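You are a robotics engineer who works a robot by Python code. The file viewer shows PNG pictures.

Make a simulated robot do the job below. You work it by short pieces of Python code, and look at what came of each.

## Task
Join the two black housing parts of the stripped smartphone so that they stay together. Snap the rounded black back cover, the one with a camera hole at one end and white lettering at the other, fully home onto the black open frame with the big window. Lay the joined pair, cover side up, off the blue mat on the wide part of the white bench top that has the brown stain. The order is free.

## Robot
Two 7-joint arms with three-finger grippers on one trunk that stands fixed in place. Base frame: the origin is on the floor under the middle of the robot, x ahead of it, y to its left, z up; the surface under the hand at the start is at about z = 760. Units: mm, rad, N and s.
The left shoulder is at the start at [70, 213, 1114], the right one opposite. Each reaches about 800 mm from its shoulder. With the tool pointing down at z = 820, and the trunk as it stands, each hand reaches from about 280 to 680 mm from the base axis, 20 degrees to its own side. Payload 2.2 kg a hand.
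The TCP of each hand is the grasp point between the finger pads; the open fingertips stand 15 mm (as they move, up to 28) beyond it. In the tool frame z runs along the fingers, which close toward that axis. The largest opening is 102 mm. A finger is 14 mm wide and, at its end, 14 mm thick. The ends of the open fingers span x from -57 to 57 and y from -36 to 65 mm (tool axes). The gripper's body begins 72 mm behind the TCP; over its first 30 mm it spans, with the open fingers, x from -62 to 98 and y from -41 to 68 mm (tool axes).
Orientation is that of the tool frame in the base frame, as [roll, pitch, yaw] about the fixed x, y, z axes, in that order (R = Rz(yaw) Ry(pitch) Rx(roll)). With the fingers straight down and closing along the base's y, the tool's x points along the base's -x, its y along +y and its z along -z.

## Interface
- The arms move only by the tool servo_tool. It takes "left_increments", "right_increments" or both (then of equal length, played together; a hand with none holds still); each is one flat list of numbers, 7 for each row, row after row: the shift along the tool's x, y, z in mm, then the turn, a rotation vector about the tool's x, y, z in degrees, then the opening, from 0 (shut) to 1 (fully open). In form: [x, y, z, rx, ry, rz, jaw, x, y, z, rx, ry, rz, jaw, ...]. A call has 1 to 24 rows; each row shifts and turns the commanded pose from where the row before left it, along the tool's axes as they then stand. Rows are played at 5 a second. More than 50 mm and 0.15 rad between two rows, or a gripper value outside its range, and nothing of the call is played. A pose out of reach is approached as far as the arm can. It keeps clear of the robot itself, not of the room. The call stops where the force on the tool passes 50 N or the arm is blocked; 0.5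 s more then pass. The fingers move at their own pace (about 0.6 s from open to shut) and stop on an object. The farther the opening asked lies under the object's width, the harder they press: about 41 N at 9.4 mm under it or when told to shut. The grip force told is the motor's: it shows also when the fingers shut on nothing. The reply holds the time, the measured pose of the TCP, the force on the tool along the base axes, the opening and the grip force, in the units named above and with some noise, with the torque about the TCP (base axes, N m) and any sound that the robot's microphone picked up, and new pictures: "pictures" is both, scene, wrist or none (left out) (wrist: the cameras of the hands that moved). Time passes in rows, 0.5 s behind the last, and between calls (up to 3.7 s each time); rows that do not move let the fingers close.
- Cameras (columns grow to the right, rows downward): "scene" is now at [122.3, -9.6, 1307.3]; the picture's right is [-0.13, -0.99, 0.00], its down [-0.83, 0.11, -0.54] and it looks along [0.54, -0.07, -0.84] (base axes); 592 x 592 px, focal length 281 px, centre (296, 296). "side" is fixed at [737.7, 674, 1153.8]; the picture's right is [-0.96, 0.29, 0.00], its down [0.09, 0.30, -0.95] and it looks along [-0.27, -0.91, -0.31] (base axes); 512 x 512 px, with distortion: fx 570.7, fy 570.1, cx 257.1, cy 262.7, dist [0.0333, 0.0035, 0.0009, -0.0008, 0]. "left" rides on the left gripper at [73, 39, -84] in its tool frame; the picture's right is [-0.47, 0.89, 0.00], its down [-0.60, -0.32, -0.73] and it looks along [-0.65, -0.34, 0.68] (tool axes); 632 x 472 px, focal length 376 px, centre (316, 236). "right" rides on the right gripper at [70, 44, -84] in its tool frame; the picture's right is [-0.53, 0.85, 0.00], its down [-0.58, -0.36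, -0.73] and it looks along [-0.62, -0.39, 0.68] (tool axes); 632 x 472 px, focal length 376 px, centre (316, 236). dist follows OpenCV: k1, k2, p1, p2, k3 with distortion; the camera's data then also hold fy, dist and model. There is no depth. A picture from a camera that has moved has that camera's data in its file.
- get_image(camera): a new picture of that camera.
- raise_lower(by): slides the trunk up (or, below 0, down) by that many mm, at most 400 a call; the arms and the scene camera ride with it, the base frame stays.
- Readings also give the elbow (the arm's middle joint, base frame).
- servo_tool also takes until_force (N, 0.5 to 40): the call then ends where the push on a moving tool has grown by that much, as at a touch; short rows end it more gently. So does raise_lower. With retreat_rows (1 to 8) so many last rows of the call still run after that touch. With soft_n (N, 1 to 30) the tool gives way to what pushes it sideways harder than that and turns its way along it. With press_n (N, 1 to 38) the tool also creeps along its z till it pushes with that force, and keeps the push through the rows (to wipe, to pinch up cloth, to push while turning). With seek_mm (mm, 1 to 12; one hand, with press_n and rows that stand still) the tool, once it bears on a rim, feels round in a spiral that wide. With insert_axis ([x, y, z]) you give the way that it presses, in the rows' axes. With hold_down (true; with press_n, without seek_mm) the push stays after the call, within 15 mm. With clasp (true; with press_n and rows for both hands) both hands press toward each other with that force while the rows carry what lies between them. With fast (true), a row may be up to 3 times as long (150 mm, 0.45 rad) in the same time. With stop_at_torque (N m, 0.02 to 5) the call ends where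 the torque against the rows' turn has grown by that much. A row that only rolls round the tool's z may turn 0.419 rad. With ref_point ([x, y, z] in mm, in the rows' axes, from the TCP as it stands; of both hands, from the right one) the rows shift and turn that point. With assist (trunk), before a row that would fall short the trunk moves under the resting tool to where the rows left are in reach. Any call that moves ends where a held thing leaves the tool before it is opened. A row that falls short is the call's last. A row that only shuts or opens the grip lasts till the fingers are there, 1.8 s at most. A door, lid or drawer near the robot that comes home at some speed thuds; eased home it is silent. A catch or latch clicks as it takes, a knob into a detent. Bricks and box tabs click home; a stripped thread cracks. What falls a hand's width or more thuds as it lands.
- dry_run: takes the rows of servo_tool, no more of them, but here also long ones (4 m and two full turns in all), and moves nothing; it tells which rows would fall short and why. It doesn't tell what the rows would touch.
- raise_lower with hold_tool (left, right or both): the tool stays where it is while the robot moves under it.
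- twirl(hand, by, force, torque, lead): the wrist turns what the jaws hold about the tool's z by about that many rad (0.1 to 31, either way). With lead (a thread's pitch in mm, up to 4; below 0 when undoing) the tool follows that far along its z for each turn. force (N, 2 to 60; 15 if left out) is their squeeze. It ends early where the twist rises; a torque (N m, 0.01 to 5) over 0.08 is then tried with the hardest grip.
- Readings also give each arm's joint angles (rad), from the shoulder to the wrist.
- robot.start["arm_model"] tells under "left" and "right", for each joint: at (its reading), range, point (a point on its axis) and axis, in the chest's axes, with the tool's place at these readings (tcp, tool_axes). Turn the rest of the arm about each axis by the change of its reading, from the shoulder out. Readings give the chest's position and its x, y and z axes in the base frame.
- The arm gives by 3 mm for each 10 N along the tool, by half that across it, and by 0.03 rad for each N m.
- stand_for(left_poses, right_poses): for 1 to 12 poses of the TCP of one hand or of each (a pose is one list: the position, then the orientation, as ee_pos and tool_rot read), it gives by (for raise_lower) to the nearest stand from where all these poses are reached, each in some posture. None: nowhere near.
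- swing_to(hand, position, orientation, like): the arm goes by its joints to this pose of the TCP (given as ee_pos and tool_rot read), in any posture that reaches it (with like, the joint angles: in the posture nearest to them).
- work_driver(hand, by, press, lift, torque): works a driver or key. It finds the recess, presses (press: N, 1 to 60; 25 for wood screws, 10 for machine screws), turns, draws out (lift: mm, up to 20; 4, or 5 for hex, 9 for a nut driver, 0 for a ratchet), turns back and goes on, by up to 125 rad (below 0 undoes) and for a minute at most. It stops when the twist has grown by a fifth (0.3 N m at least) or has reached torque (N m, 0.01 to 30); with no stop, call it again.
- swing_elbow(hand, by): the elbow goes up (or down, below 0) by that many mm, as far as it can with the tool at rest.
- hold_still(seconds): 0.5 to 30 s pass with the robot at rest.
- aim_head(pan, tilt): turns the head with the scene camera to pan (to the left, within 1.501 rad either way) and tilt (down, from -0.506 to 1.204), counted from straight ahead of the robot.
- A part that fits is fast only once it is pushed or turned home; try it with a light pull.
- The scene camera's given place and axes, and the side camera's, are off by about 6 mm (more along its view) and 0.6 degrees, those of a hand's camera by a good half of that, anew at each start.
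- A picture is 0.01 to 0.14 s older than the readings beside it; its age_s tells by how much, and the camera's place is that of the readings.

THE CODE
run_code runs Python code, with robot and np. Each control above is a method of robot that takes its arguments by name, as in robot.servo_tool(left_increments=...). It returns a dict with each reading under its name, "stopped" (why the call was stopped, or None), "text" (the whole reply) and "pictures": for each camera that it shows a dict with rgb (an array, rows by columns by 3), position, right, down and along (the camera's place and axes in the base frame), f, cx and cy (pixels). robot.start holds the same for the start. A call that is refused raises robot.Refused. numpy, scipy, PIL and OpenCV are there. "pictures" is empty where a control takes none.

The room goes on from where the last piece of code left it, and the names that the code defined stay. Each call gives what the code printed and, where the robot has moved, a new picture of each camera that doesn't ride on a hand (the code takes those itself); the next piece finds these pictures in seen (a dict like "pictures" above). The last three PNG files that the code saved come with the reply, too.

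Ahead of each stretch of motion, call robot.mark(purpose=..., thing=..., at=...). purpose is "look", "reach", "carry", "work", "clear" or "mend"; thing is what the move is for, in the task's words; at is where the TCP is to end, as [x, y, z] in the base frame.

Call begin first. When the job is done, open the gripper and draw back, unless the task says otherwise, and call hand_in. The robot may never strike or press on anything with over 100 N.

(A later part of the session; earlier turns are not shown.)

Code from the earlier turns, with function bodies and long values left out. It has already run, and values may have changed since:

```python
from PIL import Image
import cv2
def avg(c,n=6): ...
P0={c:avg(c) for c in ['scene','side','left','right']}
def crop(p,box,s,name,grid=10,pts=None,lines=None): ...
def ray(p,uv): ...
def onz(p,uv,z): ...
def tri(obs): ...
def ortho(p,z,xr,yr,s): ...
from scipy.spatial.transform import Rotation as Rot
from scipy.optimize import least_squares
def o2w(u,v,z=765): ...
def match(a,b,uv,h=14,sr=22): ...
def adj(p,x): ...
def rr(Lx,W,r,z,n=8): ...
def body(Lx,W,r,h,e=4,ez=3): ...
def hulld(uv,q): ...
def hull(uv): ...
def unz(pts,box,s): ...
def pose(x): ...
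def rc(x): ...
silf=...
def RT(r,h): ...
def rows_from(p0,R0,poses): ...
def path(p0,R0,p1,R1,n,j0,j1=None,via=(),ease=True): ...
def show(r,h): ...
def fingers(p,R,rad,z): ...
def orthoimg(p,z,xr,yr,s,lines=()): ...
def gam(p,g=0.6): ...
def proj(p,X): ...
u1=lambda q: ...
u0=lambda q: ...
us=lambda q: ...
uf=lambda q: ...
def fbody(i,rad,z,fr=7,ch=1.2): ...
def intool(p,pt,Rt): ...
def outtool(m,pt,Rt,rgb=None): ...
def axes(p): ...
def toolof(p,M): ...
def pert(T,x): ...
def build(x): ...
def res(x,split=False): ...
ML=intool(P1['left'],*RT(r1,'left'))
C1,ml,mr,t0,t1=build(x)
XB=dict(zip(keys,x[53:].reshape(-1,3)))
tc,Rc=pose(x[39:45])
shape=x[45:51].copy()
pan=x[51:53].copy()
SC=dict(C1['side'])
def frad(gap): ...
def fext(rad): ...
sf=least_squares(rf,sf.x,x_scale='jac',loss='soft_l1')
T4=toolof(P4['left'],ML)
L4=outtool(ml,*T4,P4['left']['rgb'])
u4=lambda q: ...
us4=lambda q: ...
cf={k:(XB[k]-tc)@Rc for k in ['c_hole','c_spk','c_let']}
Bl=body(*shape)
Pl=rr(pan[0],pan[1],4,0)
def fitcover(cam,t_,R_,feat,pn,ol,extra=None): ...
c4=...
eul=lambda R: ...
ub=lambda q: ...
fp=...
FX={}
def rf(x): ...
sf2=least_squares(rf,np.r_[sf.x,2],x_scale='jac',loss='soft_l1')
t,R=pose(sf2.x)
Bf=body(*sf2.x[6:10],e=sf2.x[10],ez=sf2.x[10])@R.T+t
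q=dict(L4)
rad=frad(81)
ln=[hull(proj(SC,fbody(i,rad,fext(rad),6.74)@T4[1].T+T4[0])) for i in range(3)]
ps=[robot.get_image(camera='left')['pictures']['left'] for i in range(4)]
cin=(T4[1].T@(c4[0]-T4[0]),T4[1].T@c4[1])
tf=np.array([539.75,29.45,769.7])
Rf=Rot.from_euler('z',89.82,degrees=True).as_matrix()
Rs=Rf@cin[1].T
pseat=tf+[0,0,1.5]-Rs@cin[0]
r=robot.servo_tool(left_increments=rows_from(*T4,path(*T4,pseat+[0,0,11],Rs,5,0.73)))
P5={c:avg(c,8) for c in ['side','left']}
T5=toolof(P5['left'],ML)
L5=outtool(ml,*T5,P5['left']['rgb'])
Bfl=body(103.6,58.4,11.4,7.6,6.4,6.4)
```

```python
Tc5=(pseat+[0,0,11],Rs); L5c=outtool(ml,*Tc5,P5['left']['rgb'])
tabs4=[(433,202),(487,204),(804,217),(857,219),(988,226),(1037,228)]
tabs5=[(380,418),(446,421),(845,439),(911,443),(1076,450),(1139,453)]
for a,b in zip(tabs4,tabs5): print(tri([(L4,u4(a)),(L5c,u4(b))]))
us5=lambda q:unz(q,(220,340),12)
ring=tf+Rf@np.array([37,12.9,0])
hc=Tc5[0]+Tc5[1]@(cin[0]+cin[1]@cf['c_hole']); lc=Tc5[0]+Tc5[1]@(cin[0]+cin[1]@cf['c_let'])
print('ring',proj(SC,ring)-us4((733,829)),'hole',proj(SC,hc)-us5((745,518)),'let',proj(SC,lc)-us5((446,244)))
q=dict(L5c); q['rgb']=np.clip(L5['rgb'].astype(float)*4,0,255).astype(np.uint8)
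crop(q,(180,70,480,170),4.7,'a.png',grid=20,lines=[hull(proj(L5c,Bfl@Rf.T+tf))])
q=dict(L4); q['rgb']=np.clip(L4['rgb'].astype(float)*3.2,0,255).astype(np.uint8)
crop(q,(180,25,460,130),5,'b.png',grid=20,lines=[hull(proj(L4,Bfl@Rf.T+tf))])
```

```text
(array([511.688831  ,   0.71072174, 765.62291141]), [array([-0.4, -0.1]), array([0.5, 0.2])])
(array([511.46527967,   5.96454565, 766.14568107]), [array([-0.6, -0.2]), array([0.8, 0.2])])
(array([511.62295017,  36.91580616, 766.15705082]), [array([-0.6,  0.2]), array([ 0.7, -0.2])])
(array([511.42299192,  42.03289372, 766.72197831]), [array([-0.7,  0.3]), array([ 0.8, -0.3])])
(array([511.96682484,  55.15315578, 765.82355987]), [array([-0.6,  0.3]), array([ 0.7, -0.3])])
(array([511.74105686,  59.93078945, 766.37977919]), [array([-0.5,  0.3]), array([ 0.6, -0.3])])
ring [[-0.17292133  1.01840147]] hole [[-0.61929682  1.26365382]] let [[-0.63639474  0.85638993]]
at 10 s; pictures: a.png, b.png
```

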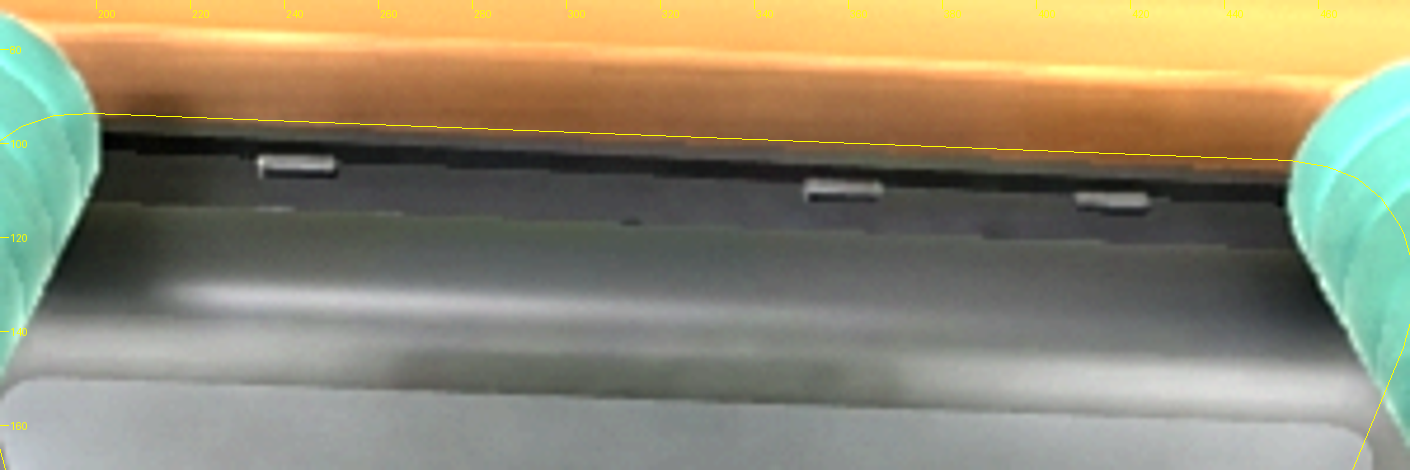

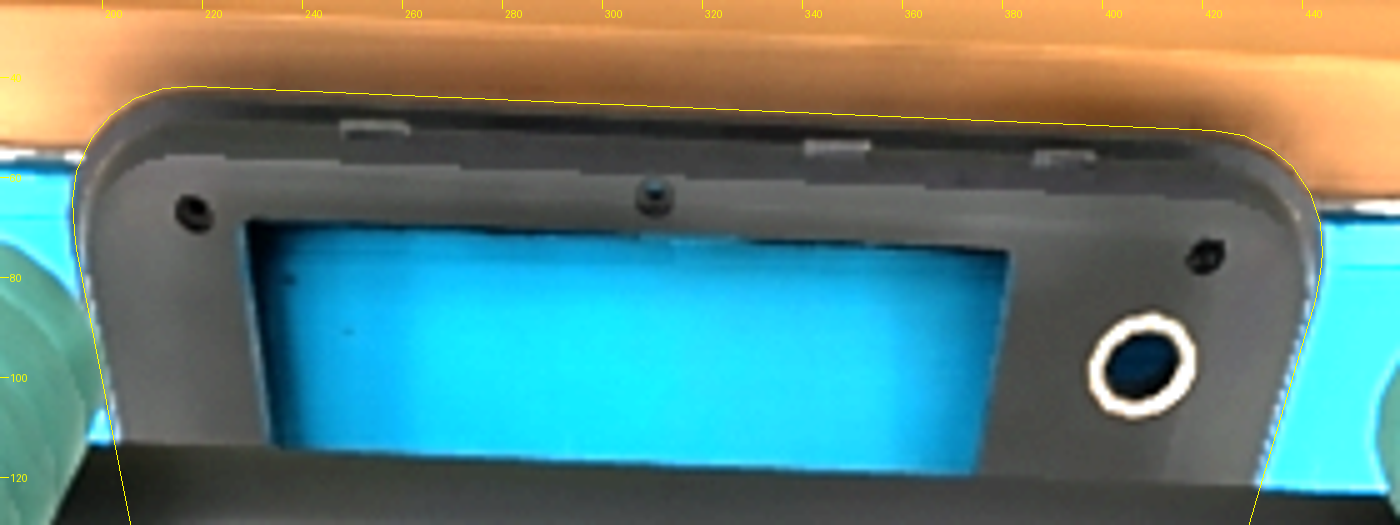

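```python
d=np.array([.4,-.4,0])
ps=[(pseat+d+[0,0,z],Rs,0.73) for z in [8.5,6.5,5,3.5,2,1,0,-1,-2,-3]]
r=robot.servo_tool(left_increments=rows_from(*Tc5,ps),until_force=5); show(r,'left'); print([l for l in r['text'].split('\n') if not l.startswith(('left_','right_'))])
def look(tag=''):
    global Pn
    Pn={c:avg(c,8) for c in ['side','left']}
    q=dict(Pn['left']); q['rgb']=np.clip(q['rgb'].astype(float)*3,0,255).astype(np.uint8)
    crop(q,(140,40,500,280),4,'a.png',grid=20)
    crop(gam(Pn['side']),(220,340,320,420),12,'c.png')
    return Pn
P6=look()
```

```text
{'stopped': "stopped in row 4 (left hand): the force on the tool changed by as much as was asked; the commanded pose now lies on the row's line, as far along as the tool got", 'time': 11.7, 'ee_pos': [527.8, 28.2, 795.4], 'tool_rot': [-3.135, -0.001, -2.613], 'ft_force': [-1.0, -0.3, 0.0], 'moment': [0.0, 0.02, 0.04], 'finger_gap': 80.1, 'grip_force': 37.8, 'joint angles': [1.377, 0.223, -1.621, 1.248, -1.723, 1.419, -1.569], 'elbow': [364.0, 250.2, 1054.8], "left joints allow a turn about the tool's z of": [1.396, -5.061], 'chest position': [0.6, -1.3, 1113.5]}
['time: 11.7', "left joints allow a turn about the tool's z of: [1.396, -5.061]", 'trunk travel left (down, up): [-652.0, 288.0]', 'chest position: [0.6, -1.3, 1113.5]', 'chest axes: [[1.0, 0.0, 0.0], [0.0, 1.0, 0.0], [0.0, 0.0, 1.0]]', 'head pan, tilt: [-0.131, 1.0]', "stopped in row 4 (left hand): the force on the tool changed by as much as was asked; the commanded pose now lies on the row's line, as far along as the tool got"]
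at 12 s; pictures: scene, side, a.png, c.png
```

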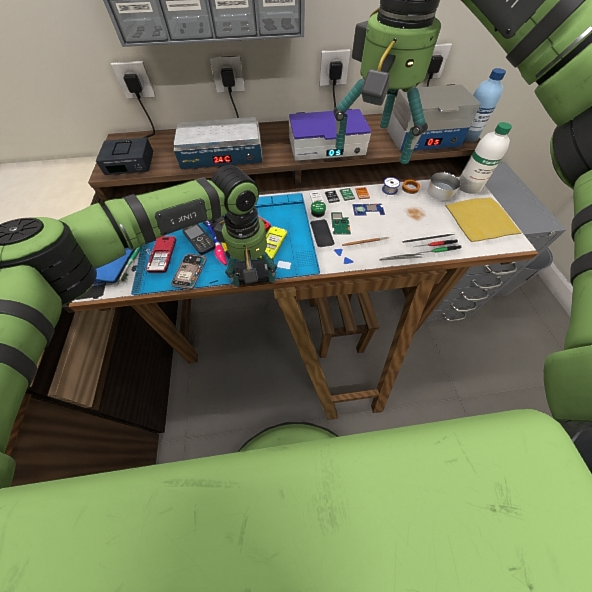

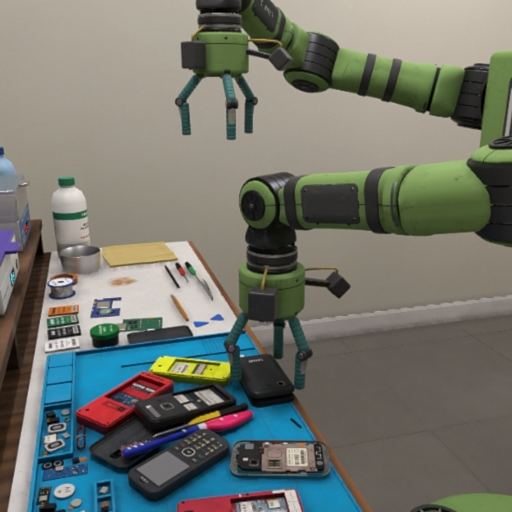

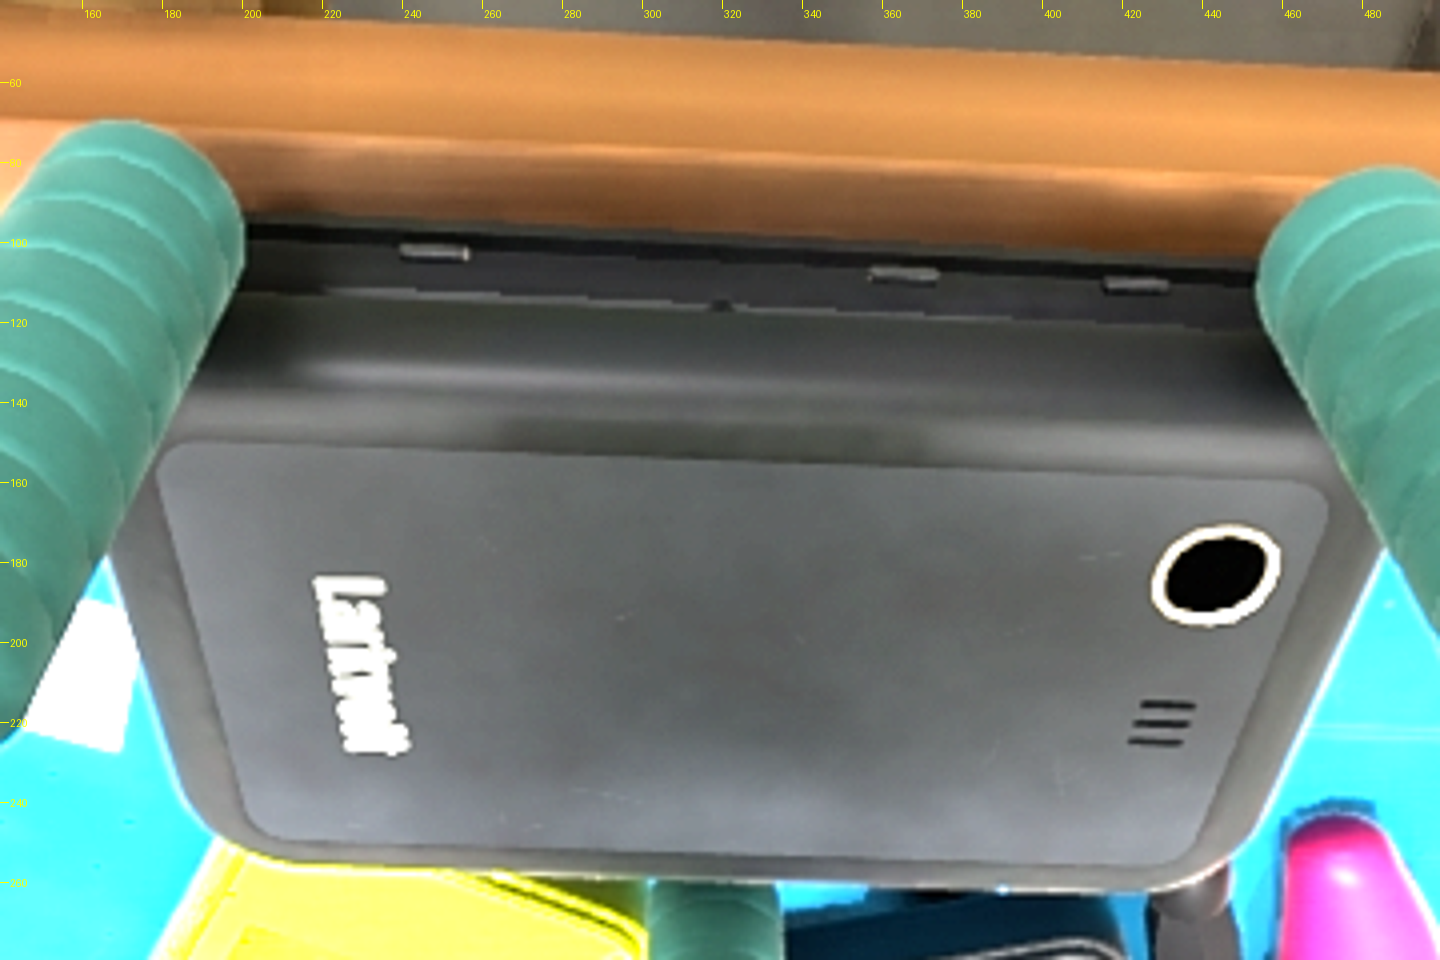

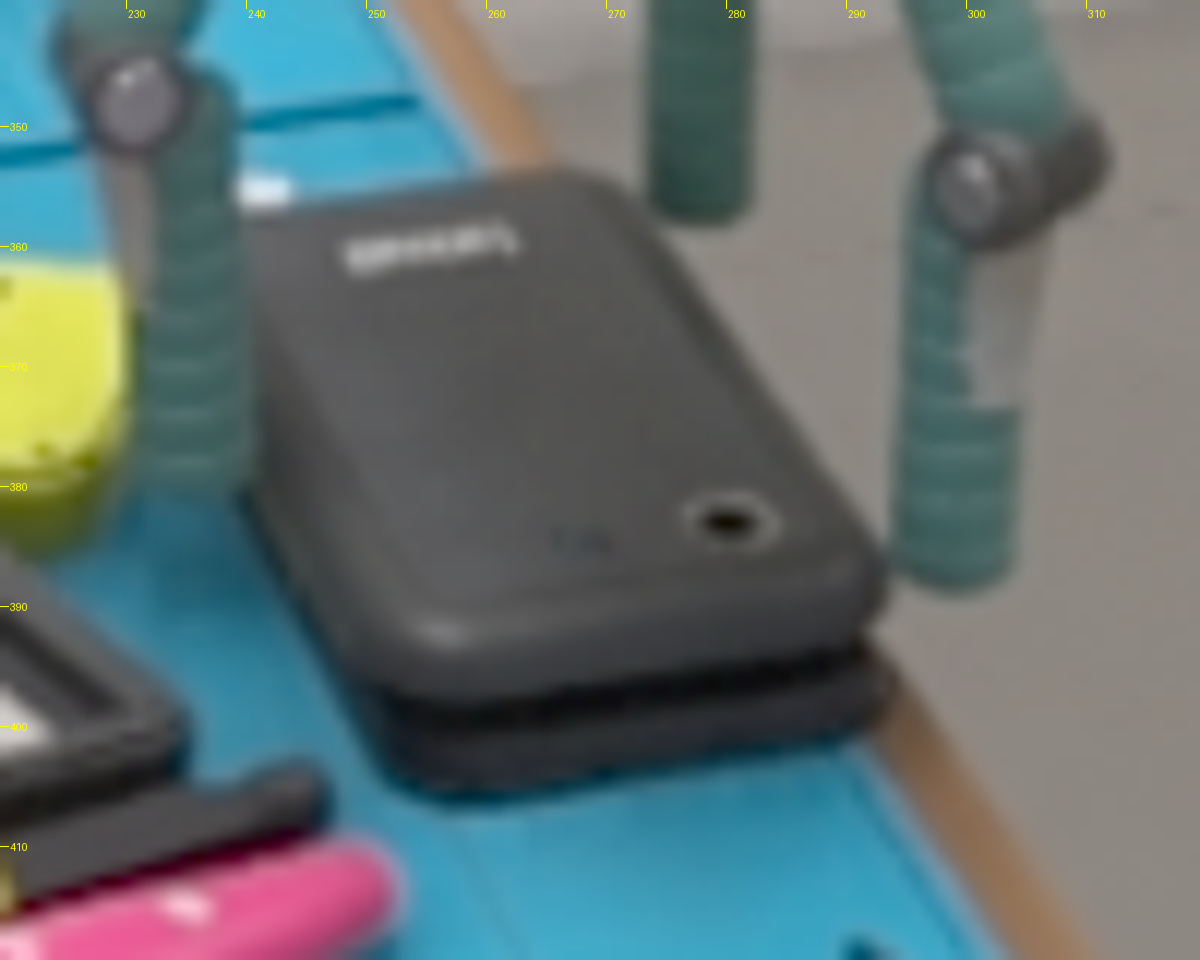

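```python
def track(a,b,uv,h=7,sr=14):
    u,v=int(round(uv[0])),int(round(uv[1])); s=6
    A_=cv2.resize(a[v-h:v+h+1,u-h:u+h+1].astype(np.float32),None,fx=s,fy=s,interpolation=cv2.INTER_CUBIC)
    B_=cv2.resize(b[v-h-sr:v+h+sr+1,u-h-sr:u+h+sr+1].astype(np.float32),None,fx=s,fy=s,interpolation=cv2.INTER_CUBIC)
    m=cv2.matchTemplate(B_,A_,cv2.TM_CCOEFF_NORMED); _,mx,_,(x,y)=cv2.minMaxLoc(m)
    return np.array(uv)+[x/s-sr,y/s-sr],mx
T5t=(Tc5[0]+[-.4,.4,0],Rs); L5t=outtool(ml,*T5t,P5['left']['rgb'])
ref=[(u4((413,420)),766,12),(u4((878,441)),766,12),(u4((1107,451)),766,12),(u4((108,912)),763,6),(u4((1315,975)),770,10)]
g=cv2.cvtColor(P5['left']['rgb'],cv2.COLOR_RGB2GRAY); mk=np.zeros_like(g); mk[275:370,135:285]=1; mk[280:370,355:510]=1
for q in cv2.goodFeaturesToTrack(g,14,0.05,18,mask=mk)[:,0]: ref.append((q,775,8))
def handpose(Pn,guess=None):
    obs=[]
    for uv,z,h in ref:
        q,m=track(P5['left']['rgb'],Pn['left']['rgb'],uv,h,22)
        if m>.8: obs.append((onz(L5t,uv,z),q))
    so=[]
    for k,uv in [('c_hole',us5((745,518))),('c_let',us5((446,244)))]:
        q,m=track(P5['side']['rgb'],Pn['side']['rgb'],uv,5 if k=='c_hole' else 8,10); X=cin[0]+cin[1]@cf[k]
        so.append((X,q-uv+proj(SC,T5t[0]+T5t[1]@X)[0]))
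    def f(x):
        T=pert(T5t,x); c=outtool(ml,*T)
        return np.concatenate([(proj(c,X)[0]-q)/.4 for X,q in obs]+[(proj(SC,T[0]+T[1]@X)[0]-q)/.2 for X,q in so])
    s=least_squares(f,np.zeros(6),loss='cauchy',x_scale='jac'); T=pert(T5t,s.x)
    print(len(obs),'med',np.median(abs(s.fun)).round(2),'cover-seat',(T[0]+T[1]@cin[0]-tf-[0,0,1.5]).round(2),eul(T[1]@cin[1])); return T
T6=handpose(P6)
```

```text
19 med 0.28 cover-seat [ 0.9  -1.36  9.8 ] [-0.06  0.16 89.85]
at 12 s; pictures: none, as the robot has not moved
```

```python
robot.mark(purpose='work',thing='black back cover onto the frame',at=pseat.round(1).tolist())
def extra(r): print([l for l in r['text'].split('\n') if not l.startswith(('left_','right_','time','chest','head','trunk','left joints','right joints'))])
def steps(ds,R,j): return [float(v) for d in ds for v in (*(R.T@np.array(d,float)),0,0,0,j)]
r=robot.servo_tool(left_increments=steps([(-.5,.8,-1.2),(0,0,-1.2),(0,0,-1)],Rs,.73)); show(r,'left'); extra(r)
P7=look(); T7=handpose(P7)
```

```text
{'stopped': None, 'time': 12.8, 'ee_pos': [527.8, 29.6, 795.3], 'tool_rot': [-3.123, 0.005, -2.61], 'ft_force': [-1.7, -0.8, 4.1], 'moment': [-0.18, -0.16, -0.05], 'finger_gap': 80.6, 'grip_force': 37.9, 'joint angles': [1.372, 0.234, -1.621, 1.265, -1.73, 1.405, -1.564], 'elbow': [362.8, 254.1, 1053.8], "left joints allow a turn about the tool's z of": [1.396, -5.061], 'chest position': [-1.6, -1.1, 1114.5]}
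[]
19 med 0.26 cover-seat [ 0.22 -0.87  9.1 ] [-0.62  0.72 89.79]
at 13 s; pictures: scene, side, a.png, c.png
```

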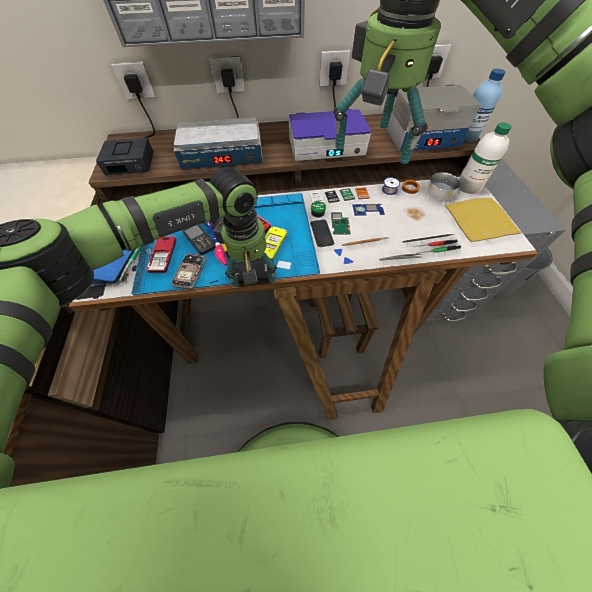

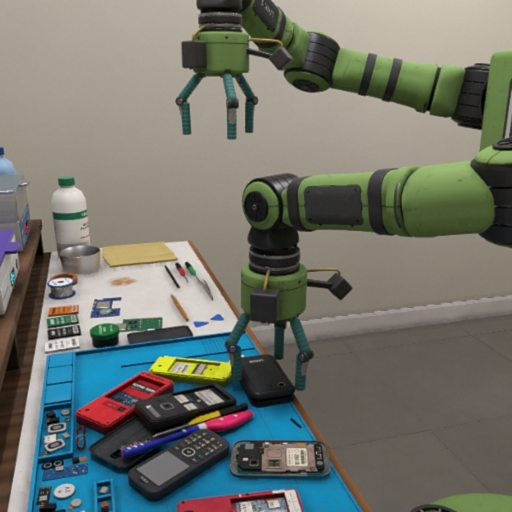

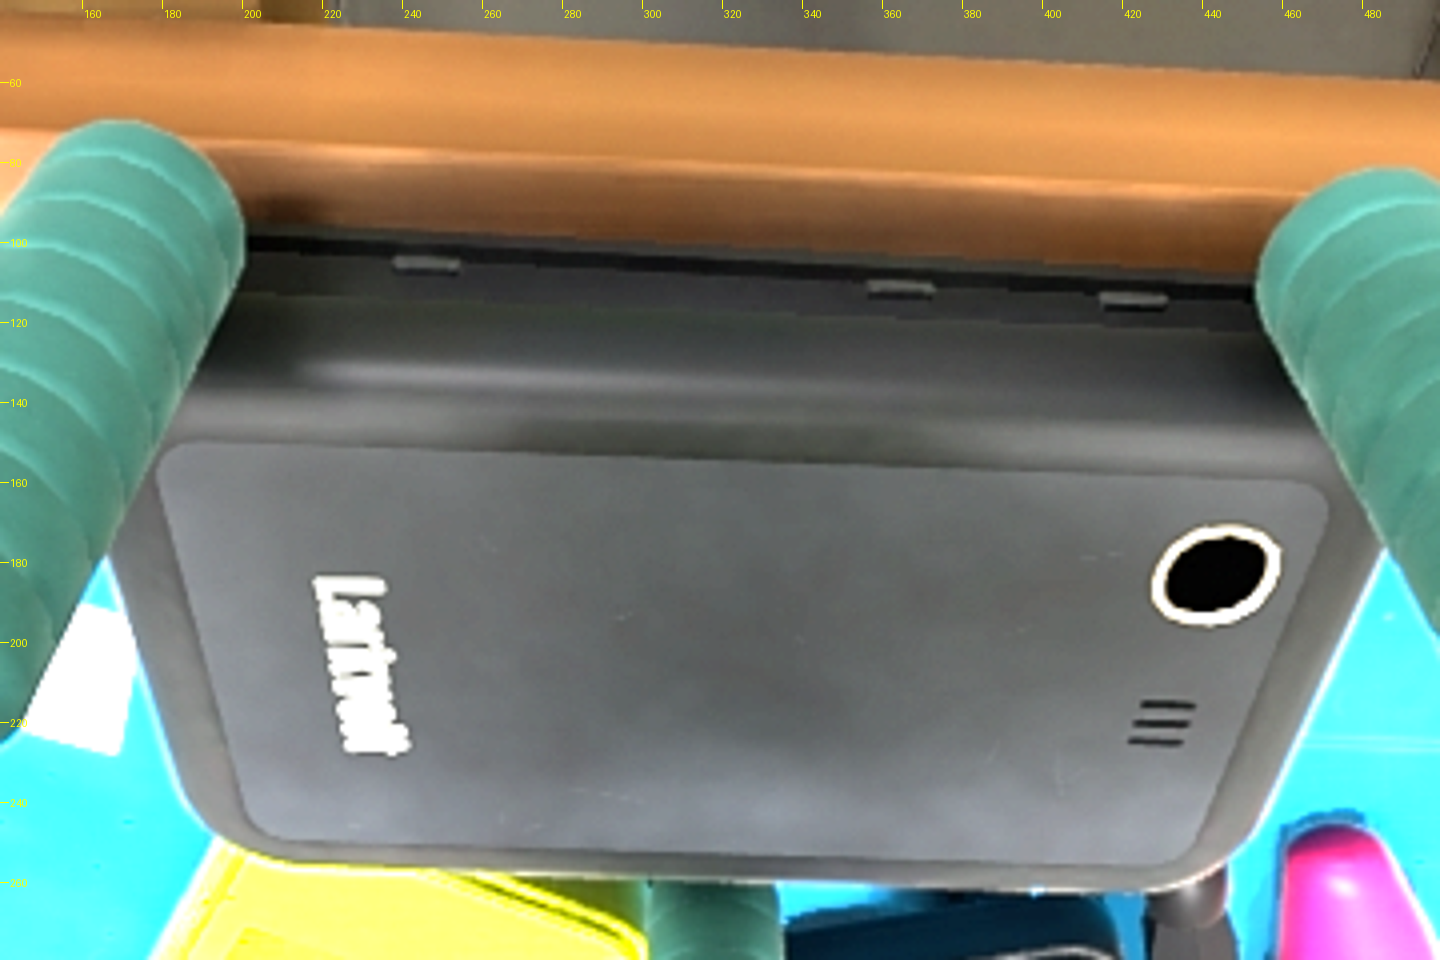

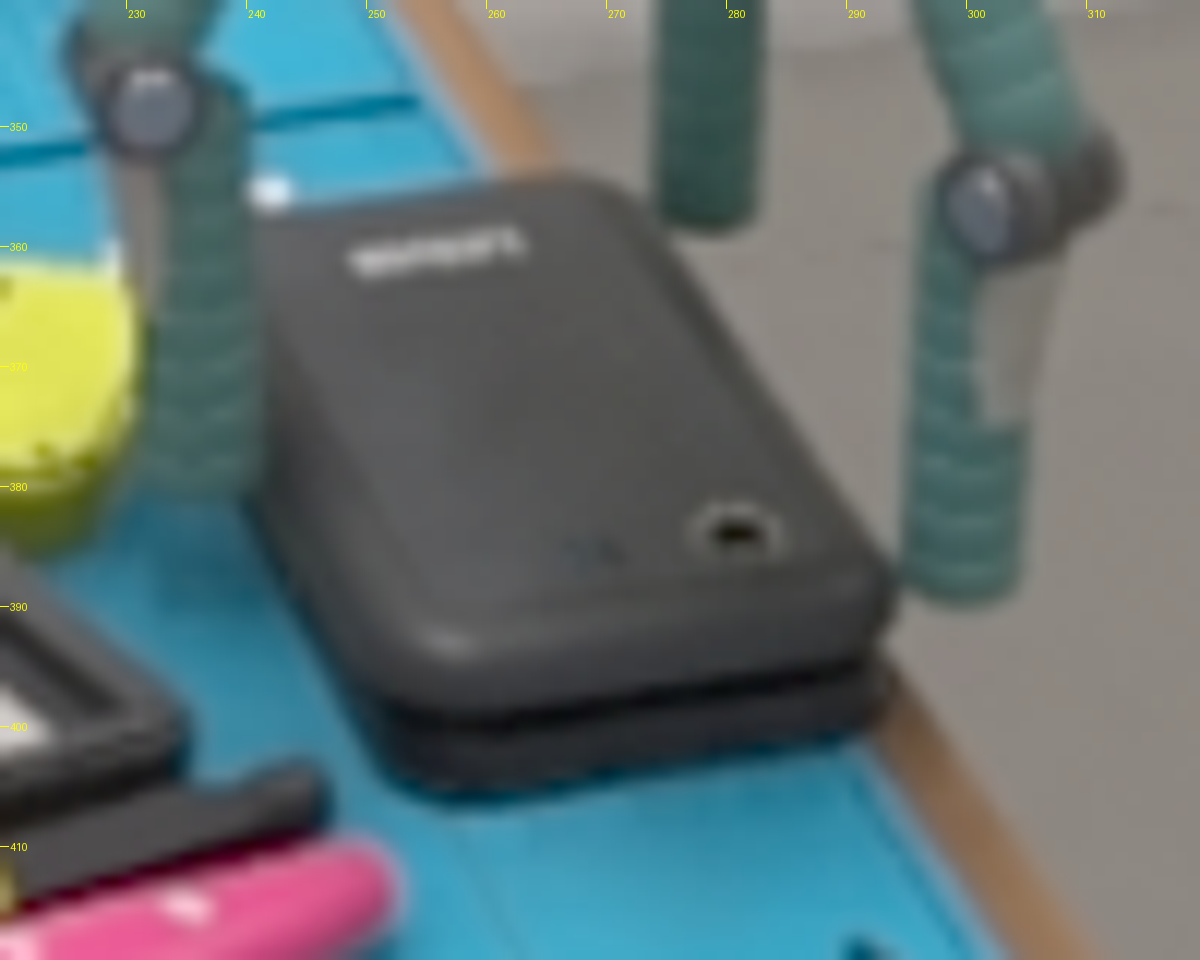

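```python
r=robot.hold_still(seconds=1); show(r,'left')
C1['left']['rgb']=P0['left']['rgb']; C1['side']['rgb']=P0['side']['rgb']
fo=np.vstack([rr(103.4,58.6,11,0)]*2)[:33]@Rf.T+tf
ims=[orthoimg(gam(C1[c]),z,(520,640),(-60,60),4,[fo]) for z in (774,768) for c in ['left','side','scene']]
Image.fromarray(np.vstack([np.hstack(ims[:3]),np.hstack(ims[3:])])).save('a.png')
crop(gam(P0['side']),(195,345,275,405),15,'b.png')
crop(gam(P7['left']),(100,180,400,400),4.5,'c.png',grid=20)
```

```text
{'stopped': None, 'time': 13.8, 'ee_pos': [527.9, 29.6, 795.3], 'tool_rot': [-3.123, 0.005, -2.61], 'ft_force': [-0.1, -0.8, 5.9], 'mean force': [-0.38, -0.2, 5.13], 'moment': [-0.21, -0.23, -0.01], 'finger_gap': 80.3, 'grip_force': 37.1, 'joint angles': [1.374, 0.236, -1.621, 1.267, -1.731, 1.405, -1.562], 'elbow': [365.4, 254.4, 1054.4], 'chest position': [-1.4, -1.1, 1114.4]}
at 14 s; pictures: scene, side, a.png, b.png, c.png
```

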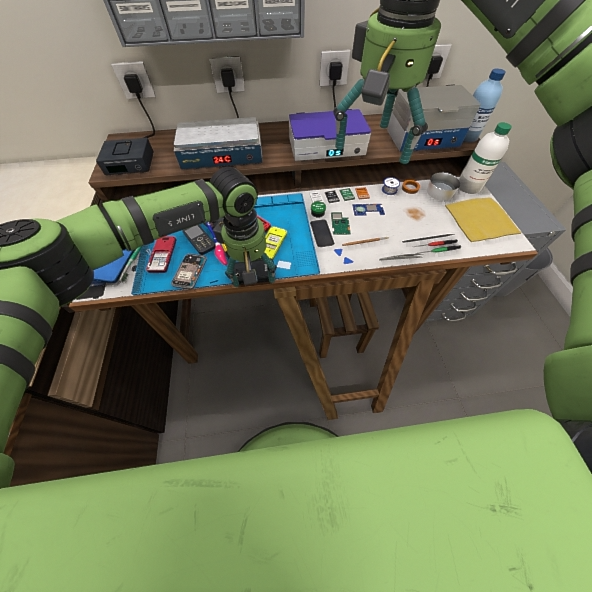

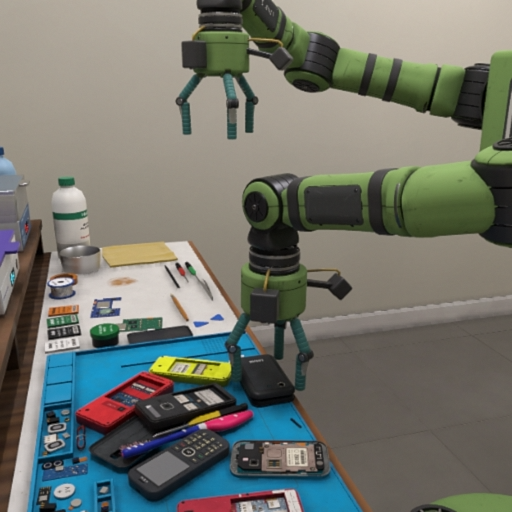

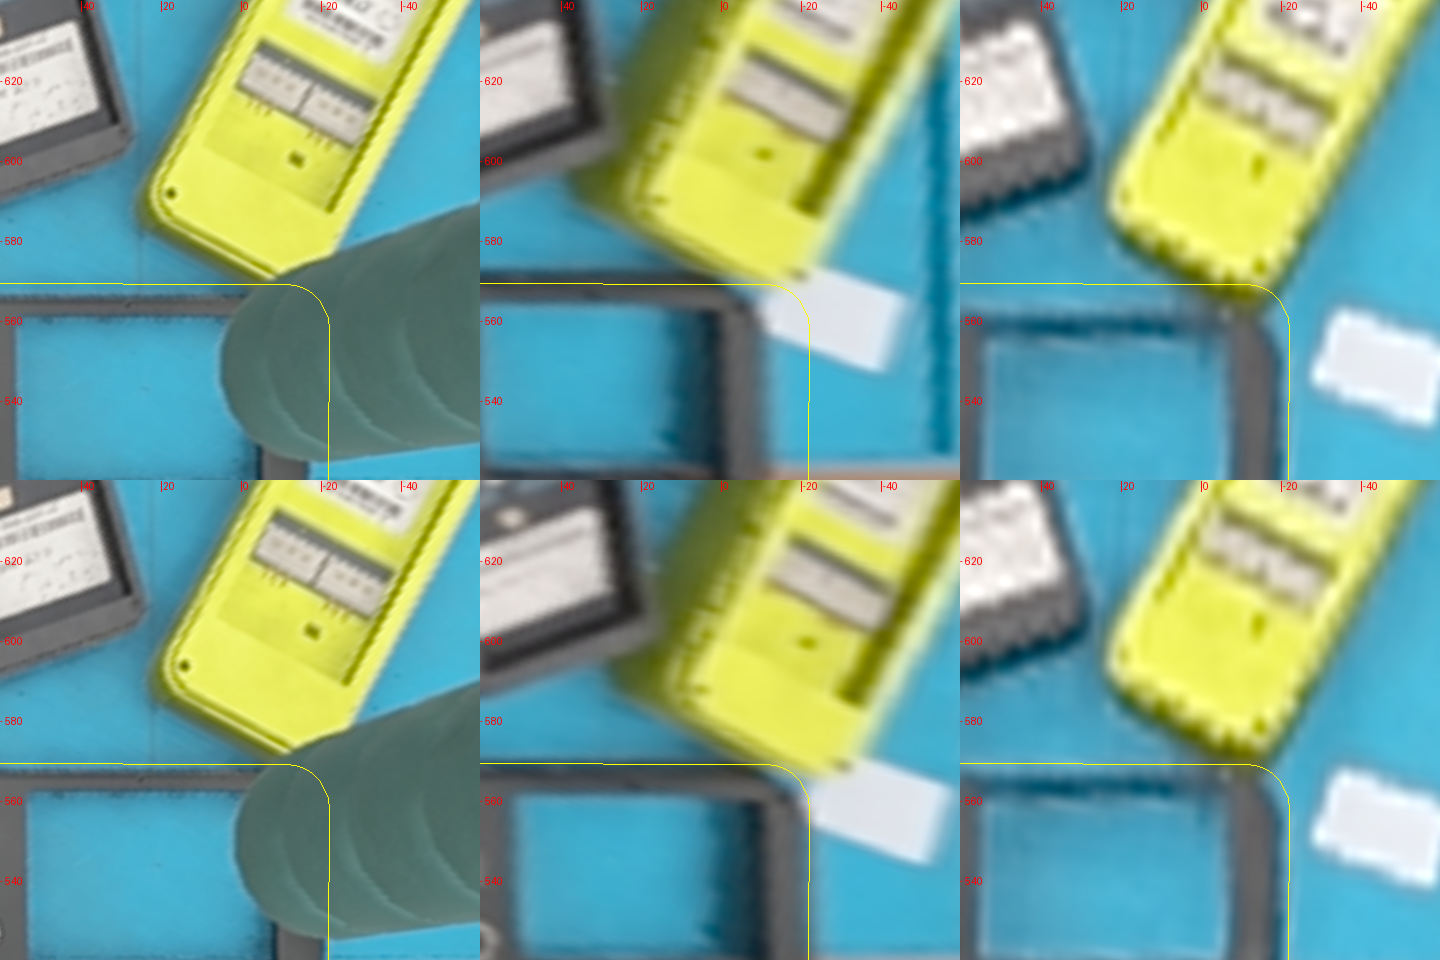

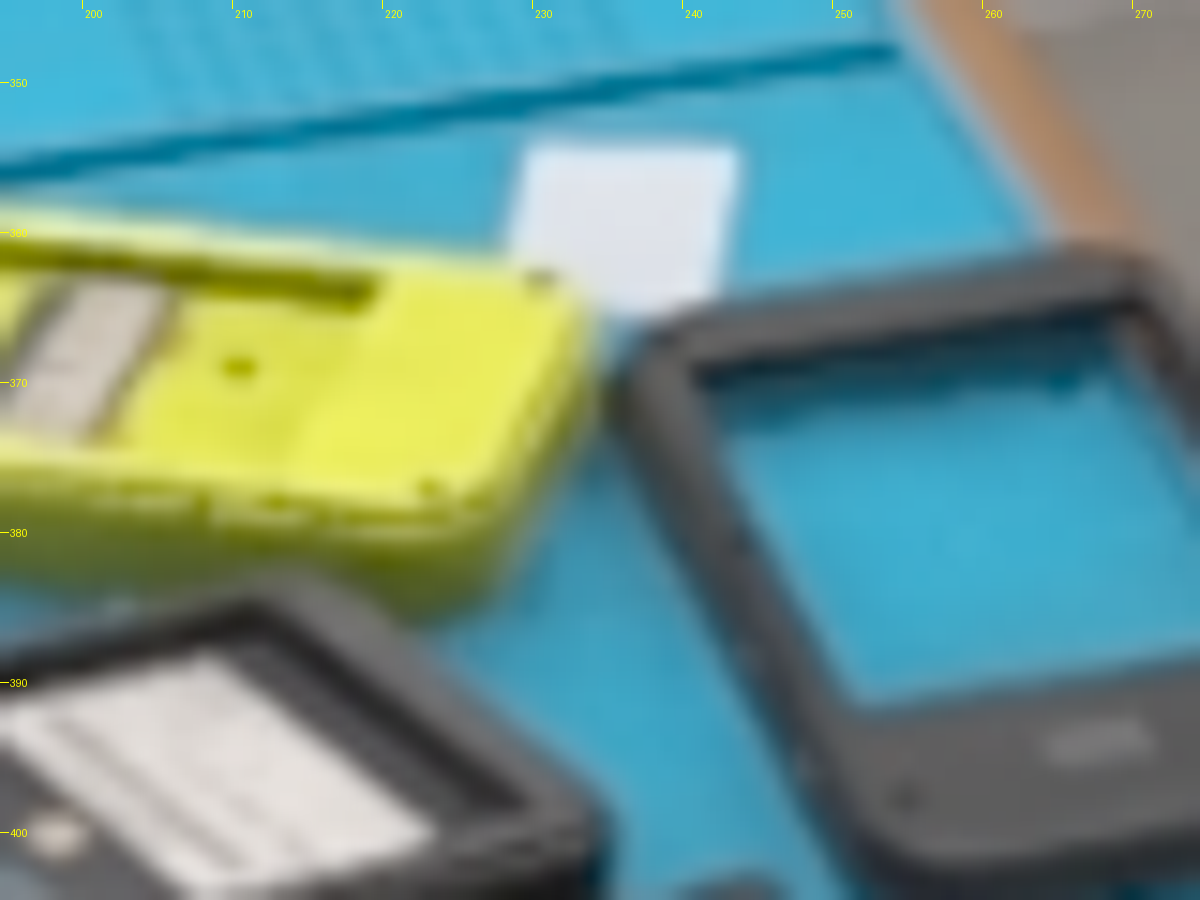

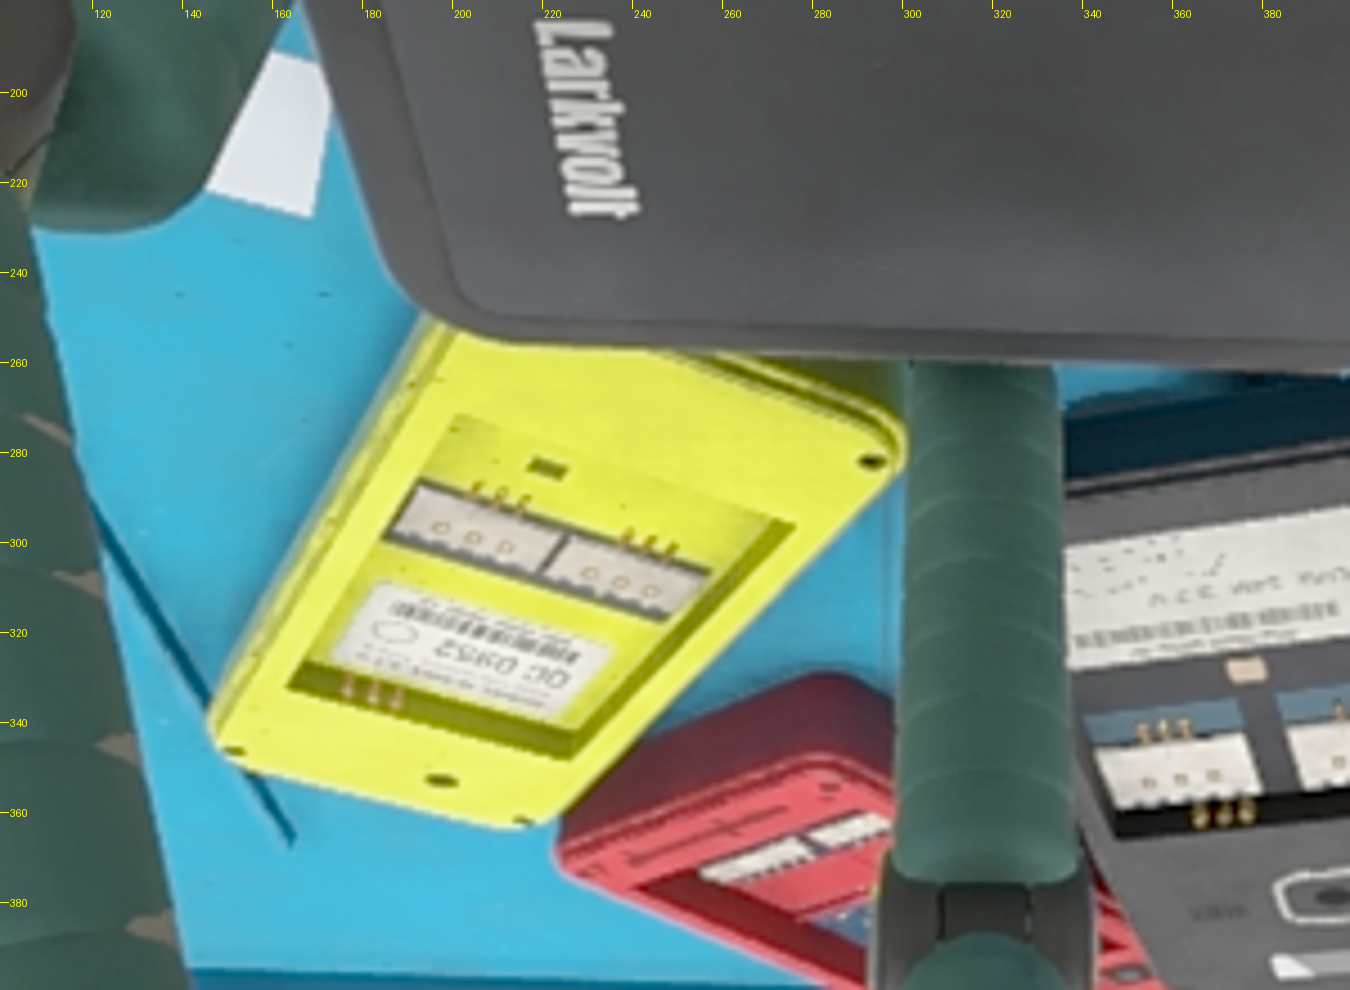

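```python
robot.mark(purpose='mend',thing='black back cover, caught on the yellow phone',at=(pseat+[-2,0,6]).round(1).tolist())
r=robot.servo_tool(left_increments=steps([(-.6,.3,2.0),(-1.7,.6,0),(0,0,-1.4),(0,0,-1.2),(0,0,0),(0,0,0)],Rs,.73)); show(r,'left'); extra(r)
P8=look(); T8=handpose(P8)
```

```text
{'stopped': None, 'time': 15.0, 'ee_pos': [525.1, 31.2, 795.1], 'tool_rot': [-3.126, 0.006, -2.608], 'ft_force': [-1.6, 2.1, 7.9], 'mean force': [-0.91, 1.14, 6.93], 'moment': [-0.27, -0.28, 0.03], 'finger_gap': 80.3, 'grip_force': 37.3, 'joint angles': [1.374, 0.241, -1.623, 1.281, -1.733, 1.407, -1.552], 'elbow': [363.4, 256.6, 1052.5], "left joints allow a turn about the tool's z of": [1.396, -5.061], 'chest position': [-1.8, -0.7, 1114.5]}
[]
19 med 0.24 cover-seat [-2.09  0.65  9.01] [-0.78  0.64 89.84]
at 15 s; pictures: scene, side, a.png, c.png
```

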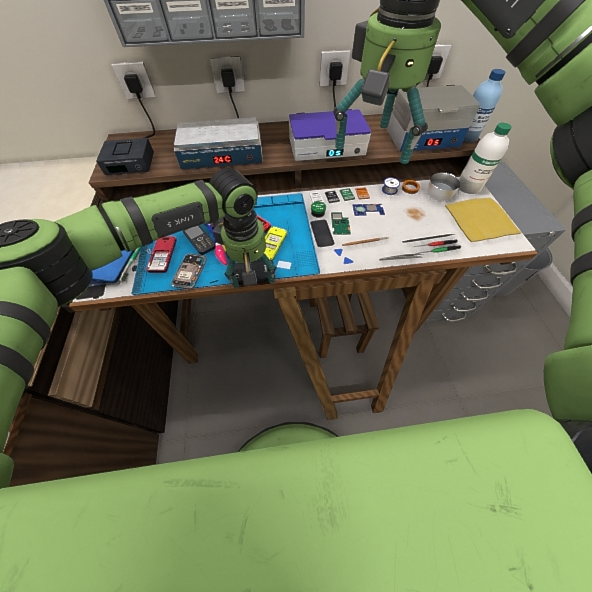

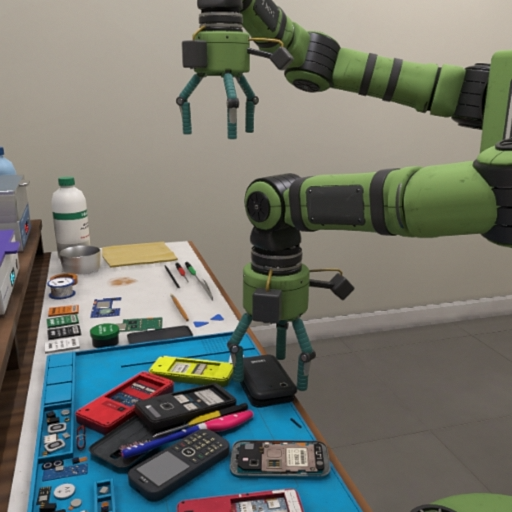

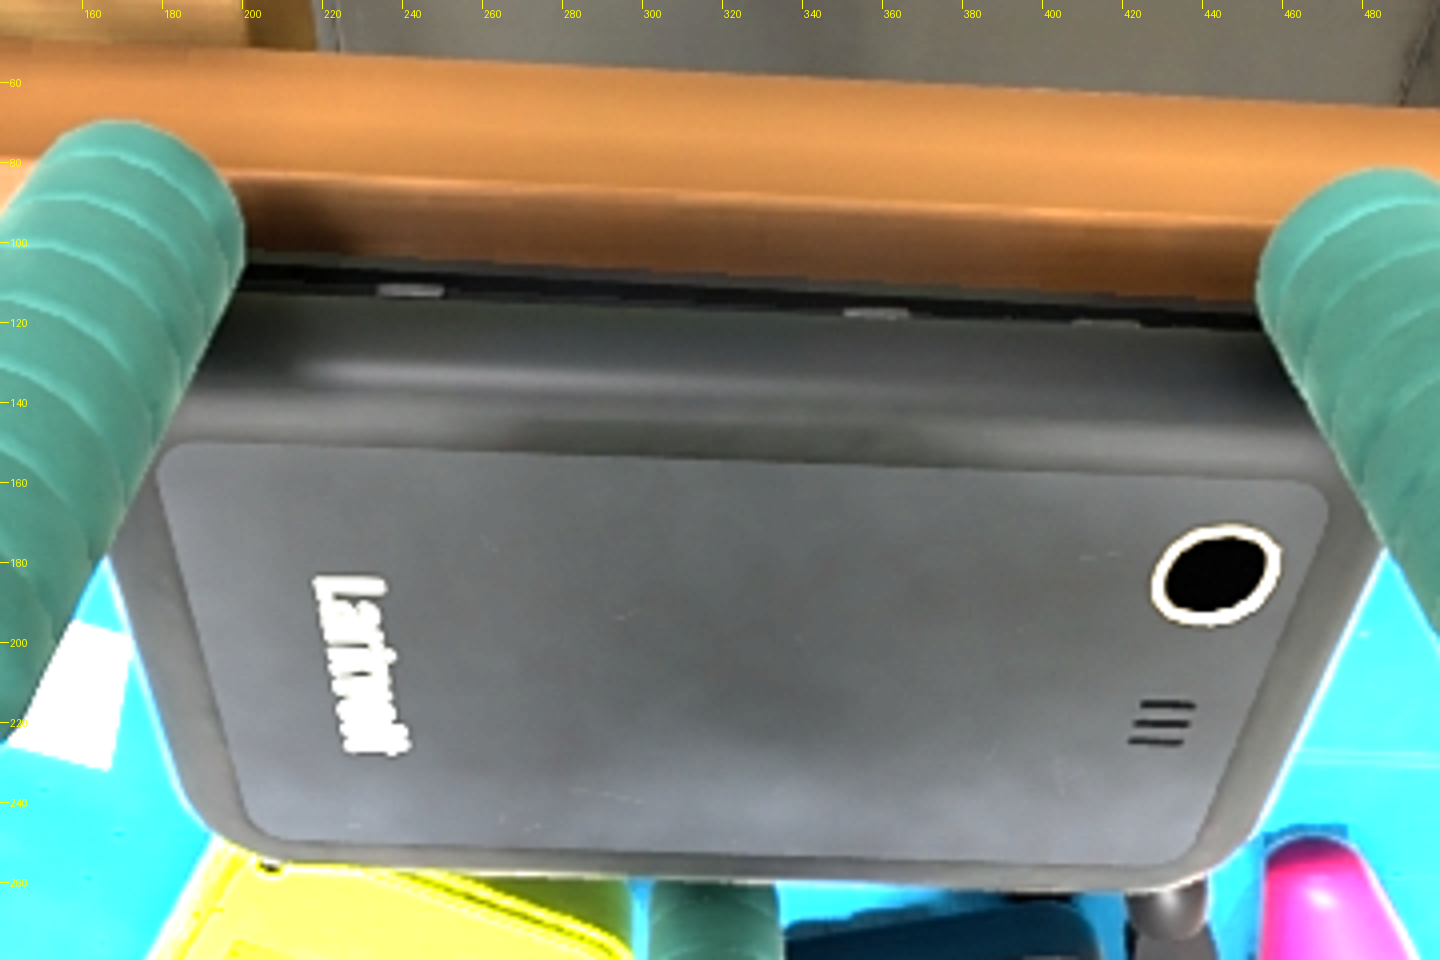

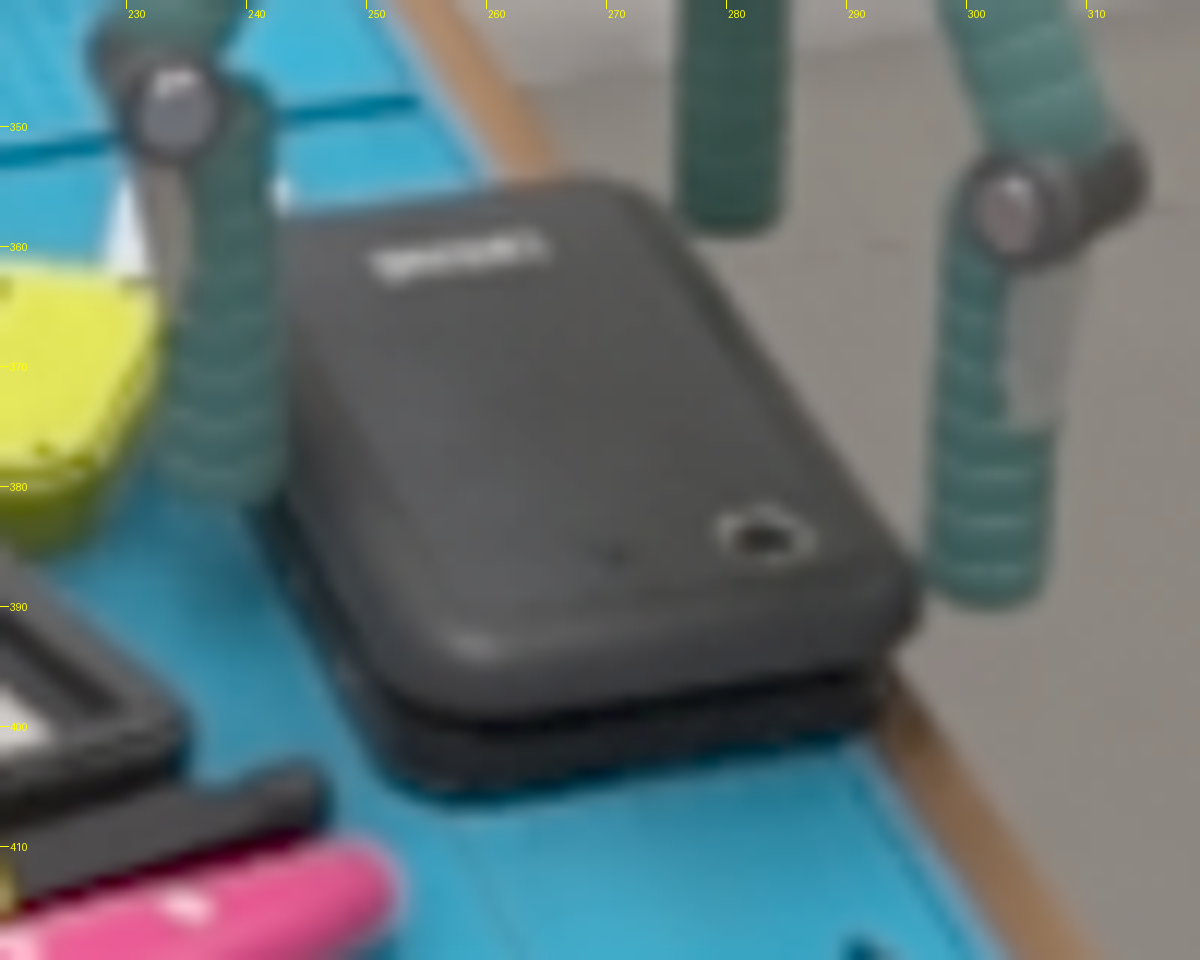

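```python
L8=outtool(ml,*T8,P8['left']['rgb']); L7=outtool(ml,*T7,P7['left']['rgb'])
u7=lambda q:unz(q,(100,180),4.5); uss=lambda q:unz(q,(195,345),15)
print(tri([(L7,u7((872,461))),(C1['left'],ub((732,771))),(C1['side'],uss((431,489)))]))
print(tri([(L8,unz((270,865),(140,40),4)),(C1['side'],uss((541,279)))]))
co=np.vstack([rr(103.4,58.8,11,-7)]*2)[:33]@(T8[1]@cin[1]).T+T8[0]+T8[1]@cin[0]
ims=[orthoimg(gam(c),774.5,(550,630),(-50,30),8,[fo,co]) for c in [C1['left'],L8]]
Image.fromarray(np.hstack(ims)).save('a.png')
```

```text
(array([590.69836649,  17.75580899, 774.9704673 ]), [array([0.1, 1.2]), array([-0.6, -0.4]), array([-0.1,  0.3])])
(array([571.73398195, -16.36700486, 775.20416415]), [array([-0.9,  1.3]), array([0.3, 0.4])])
at 15 s; pictures: a.png
```

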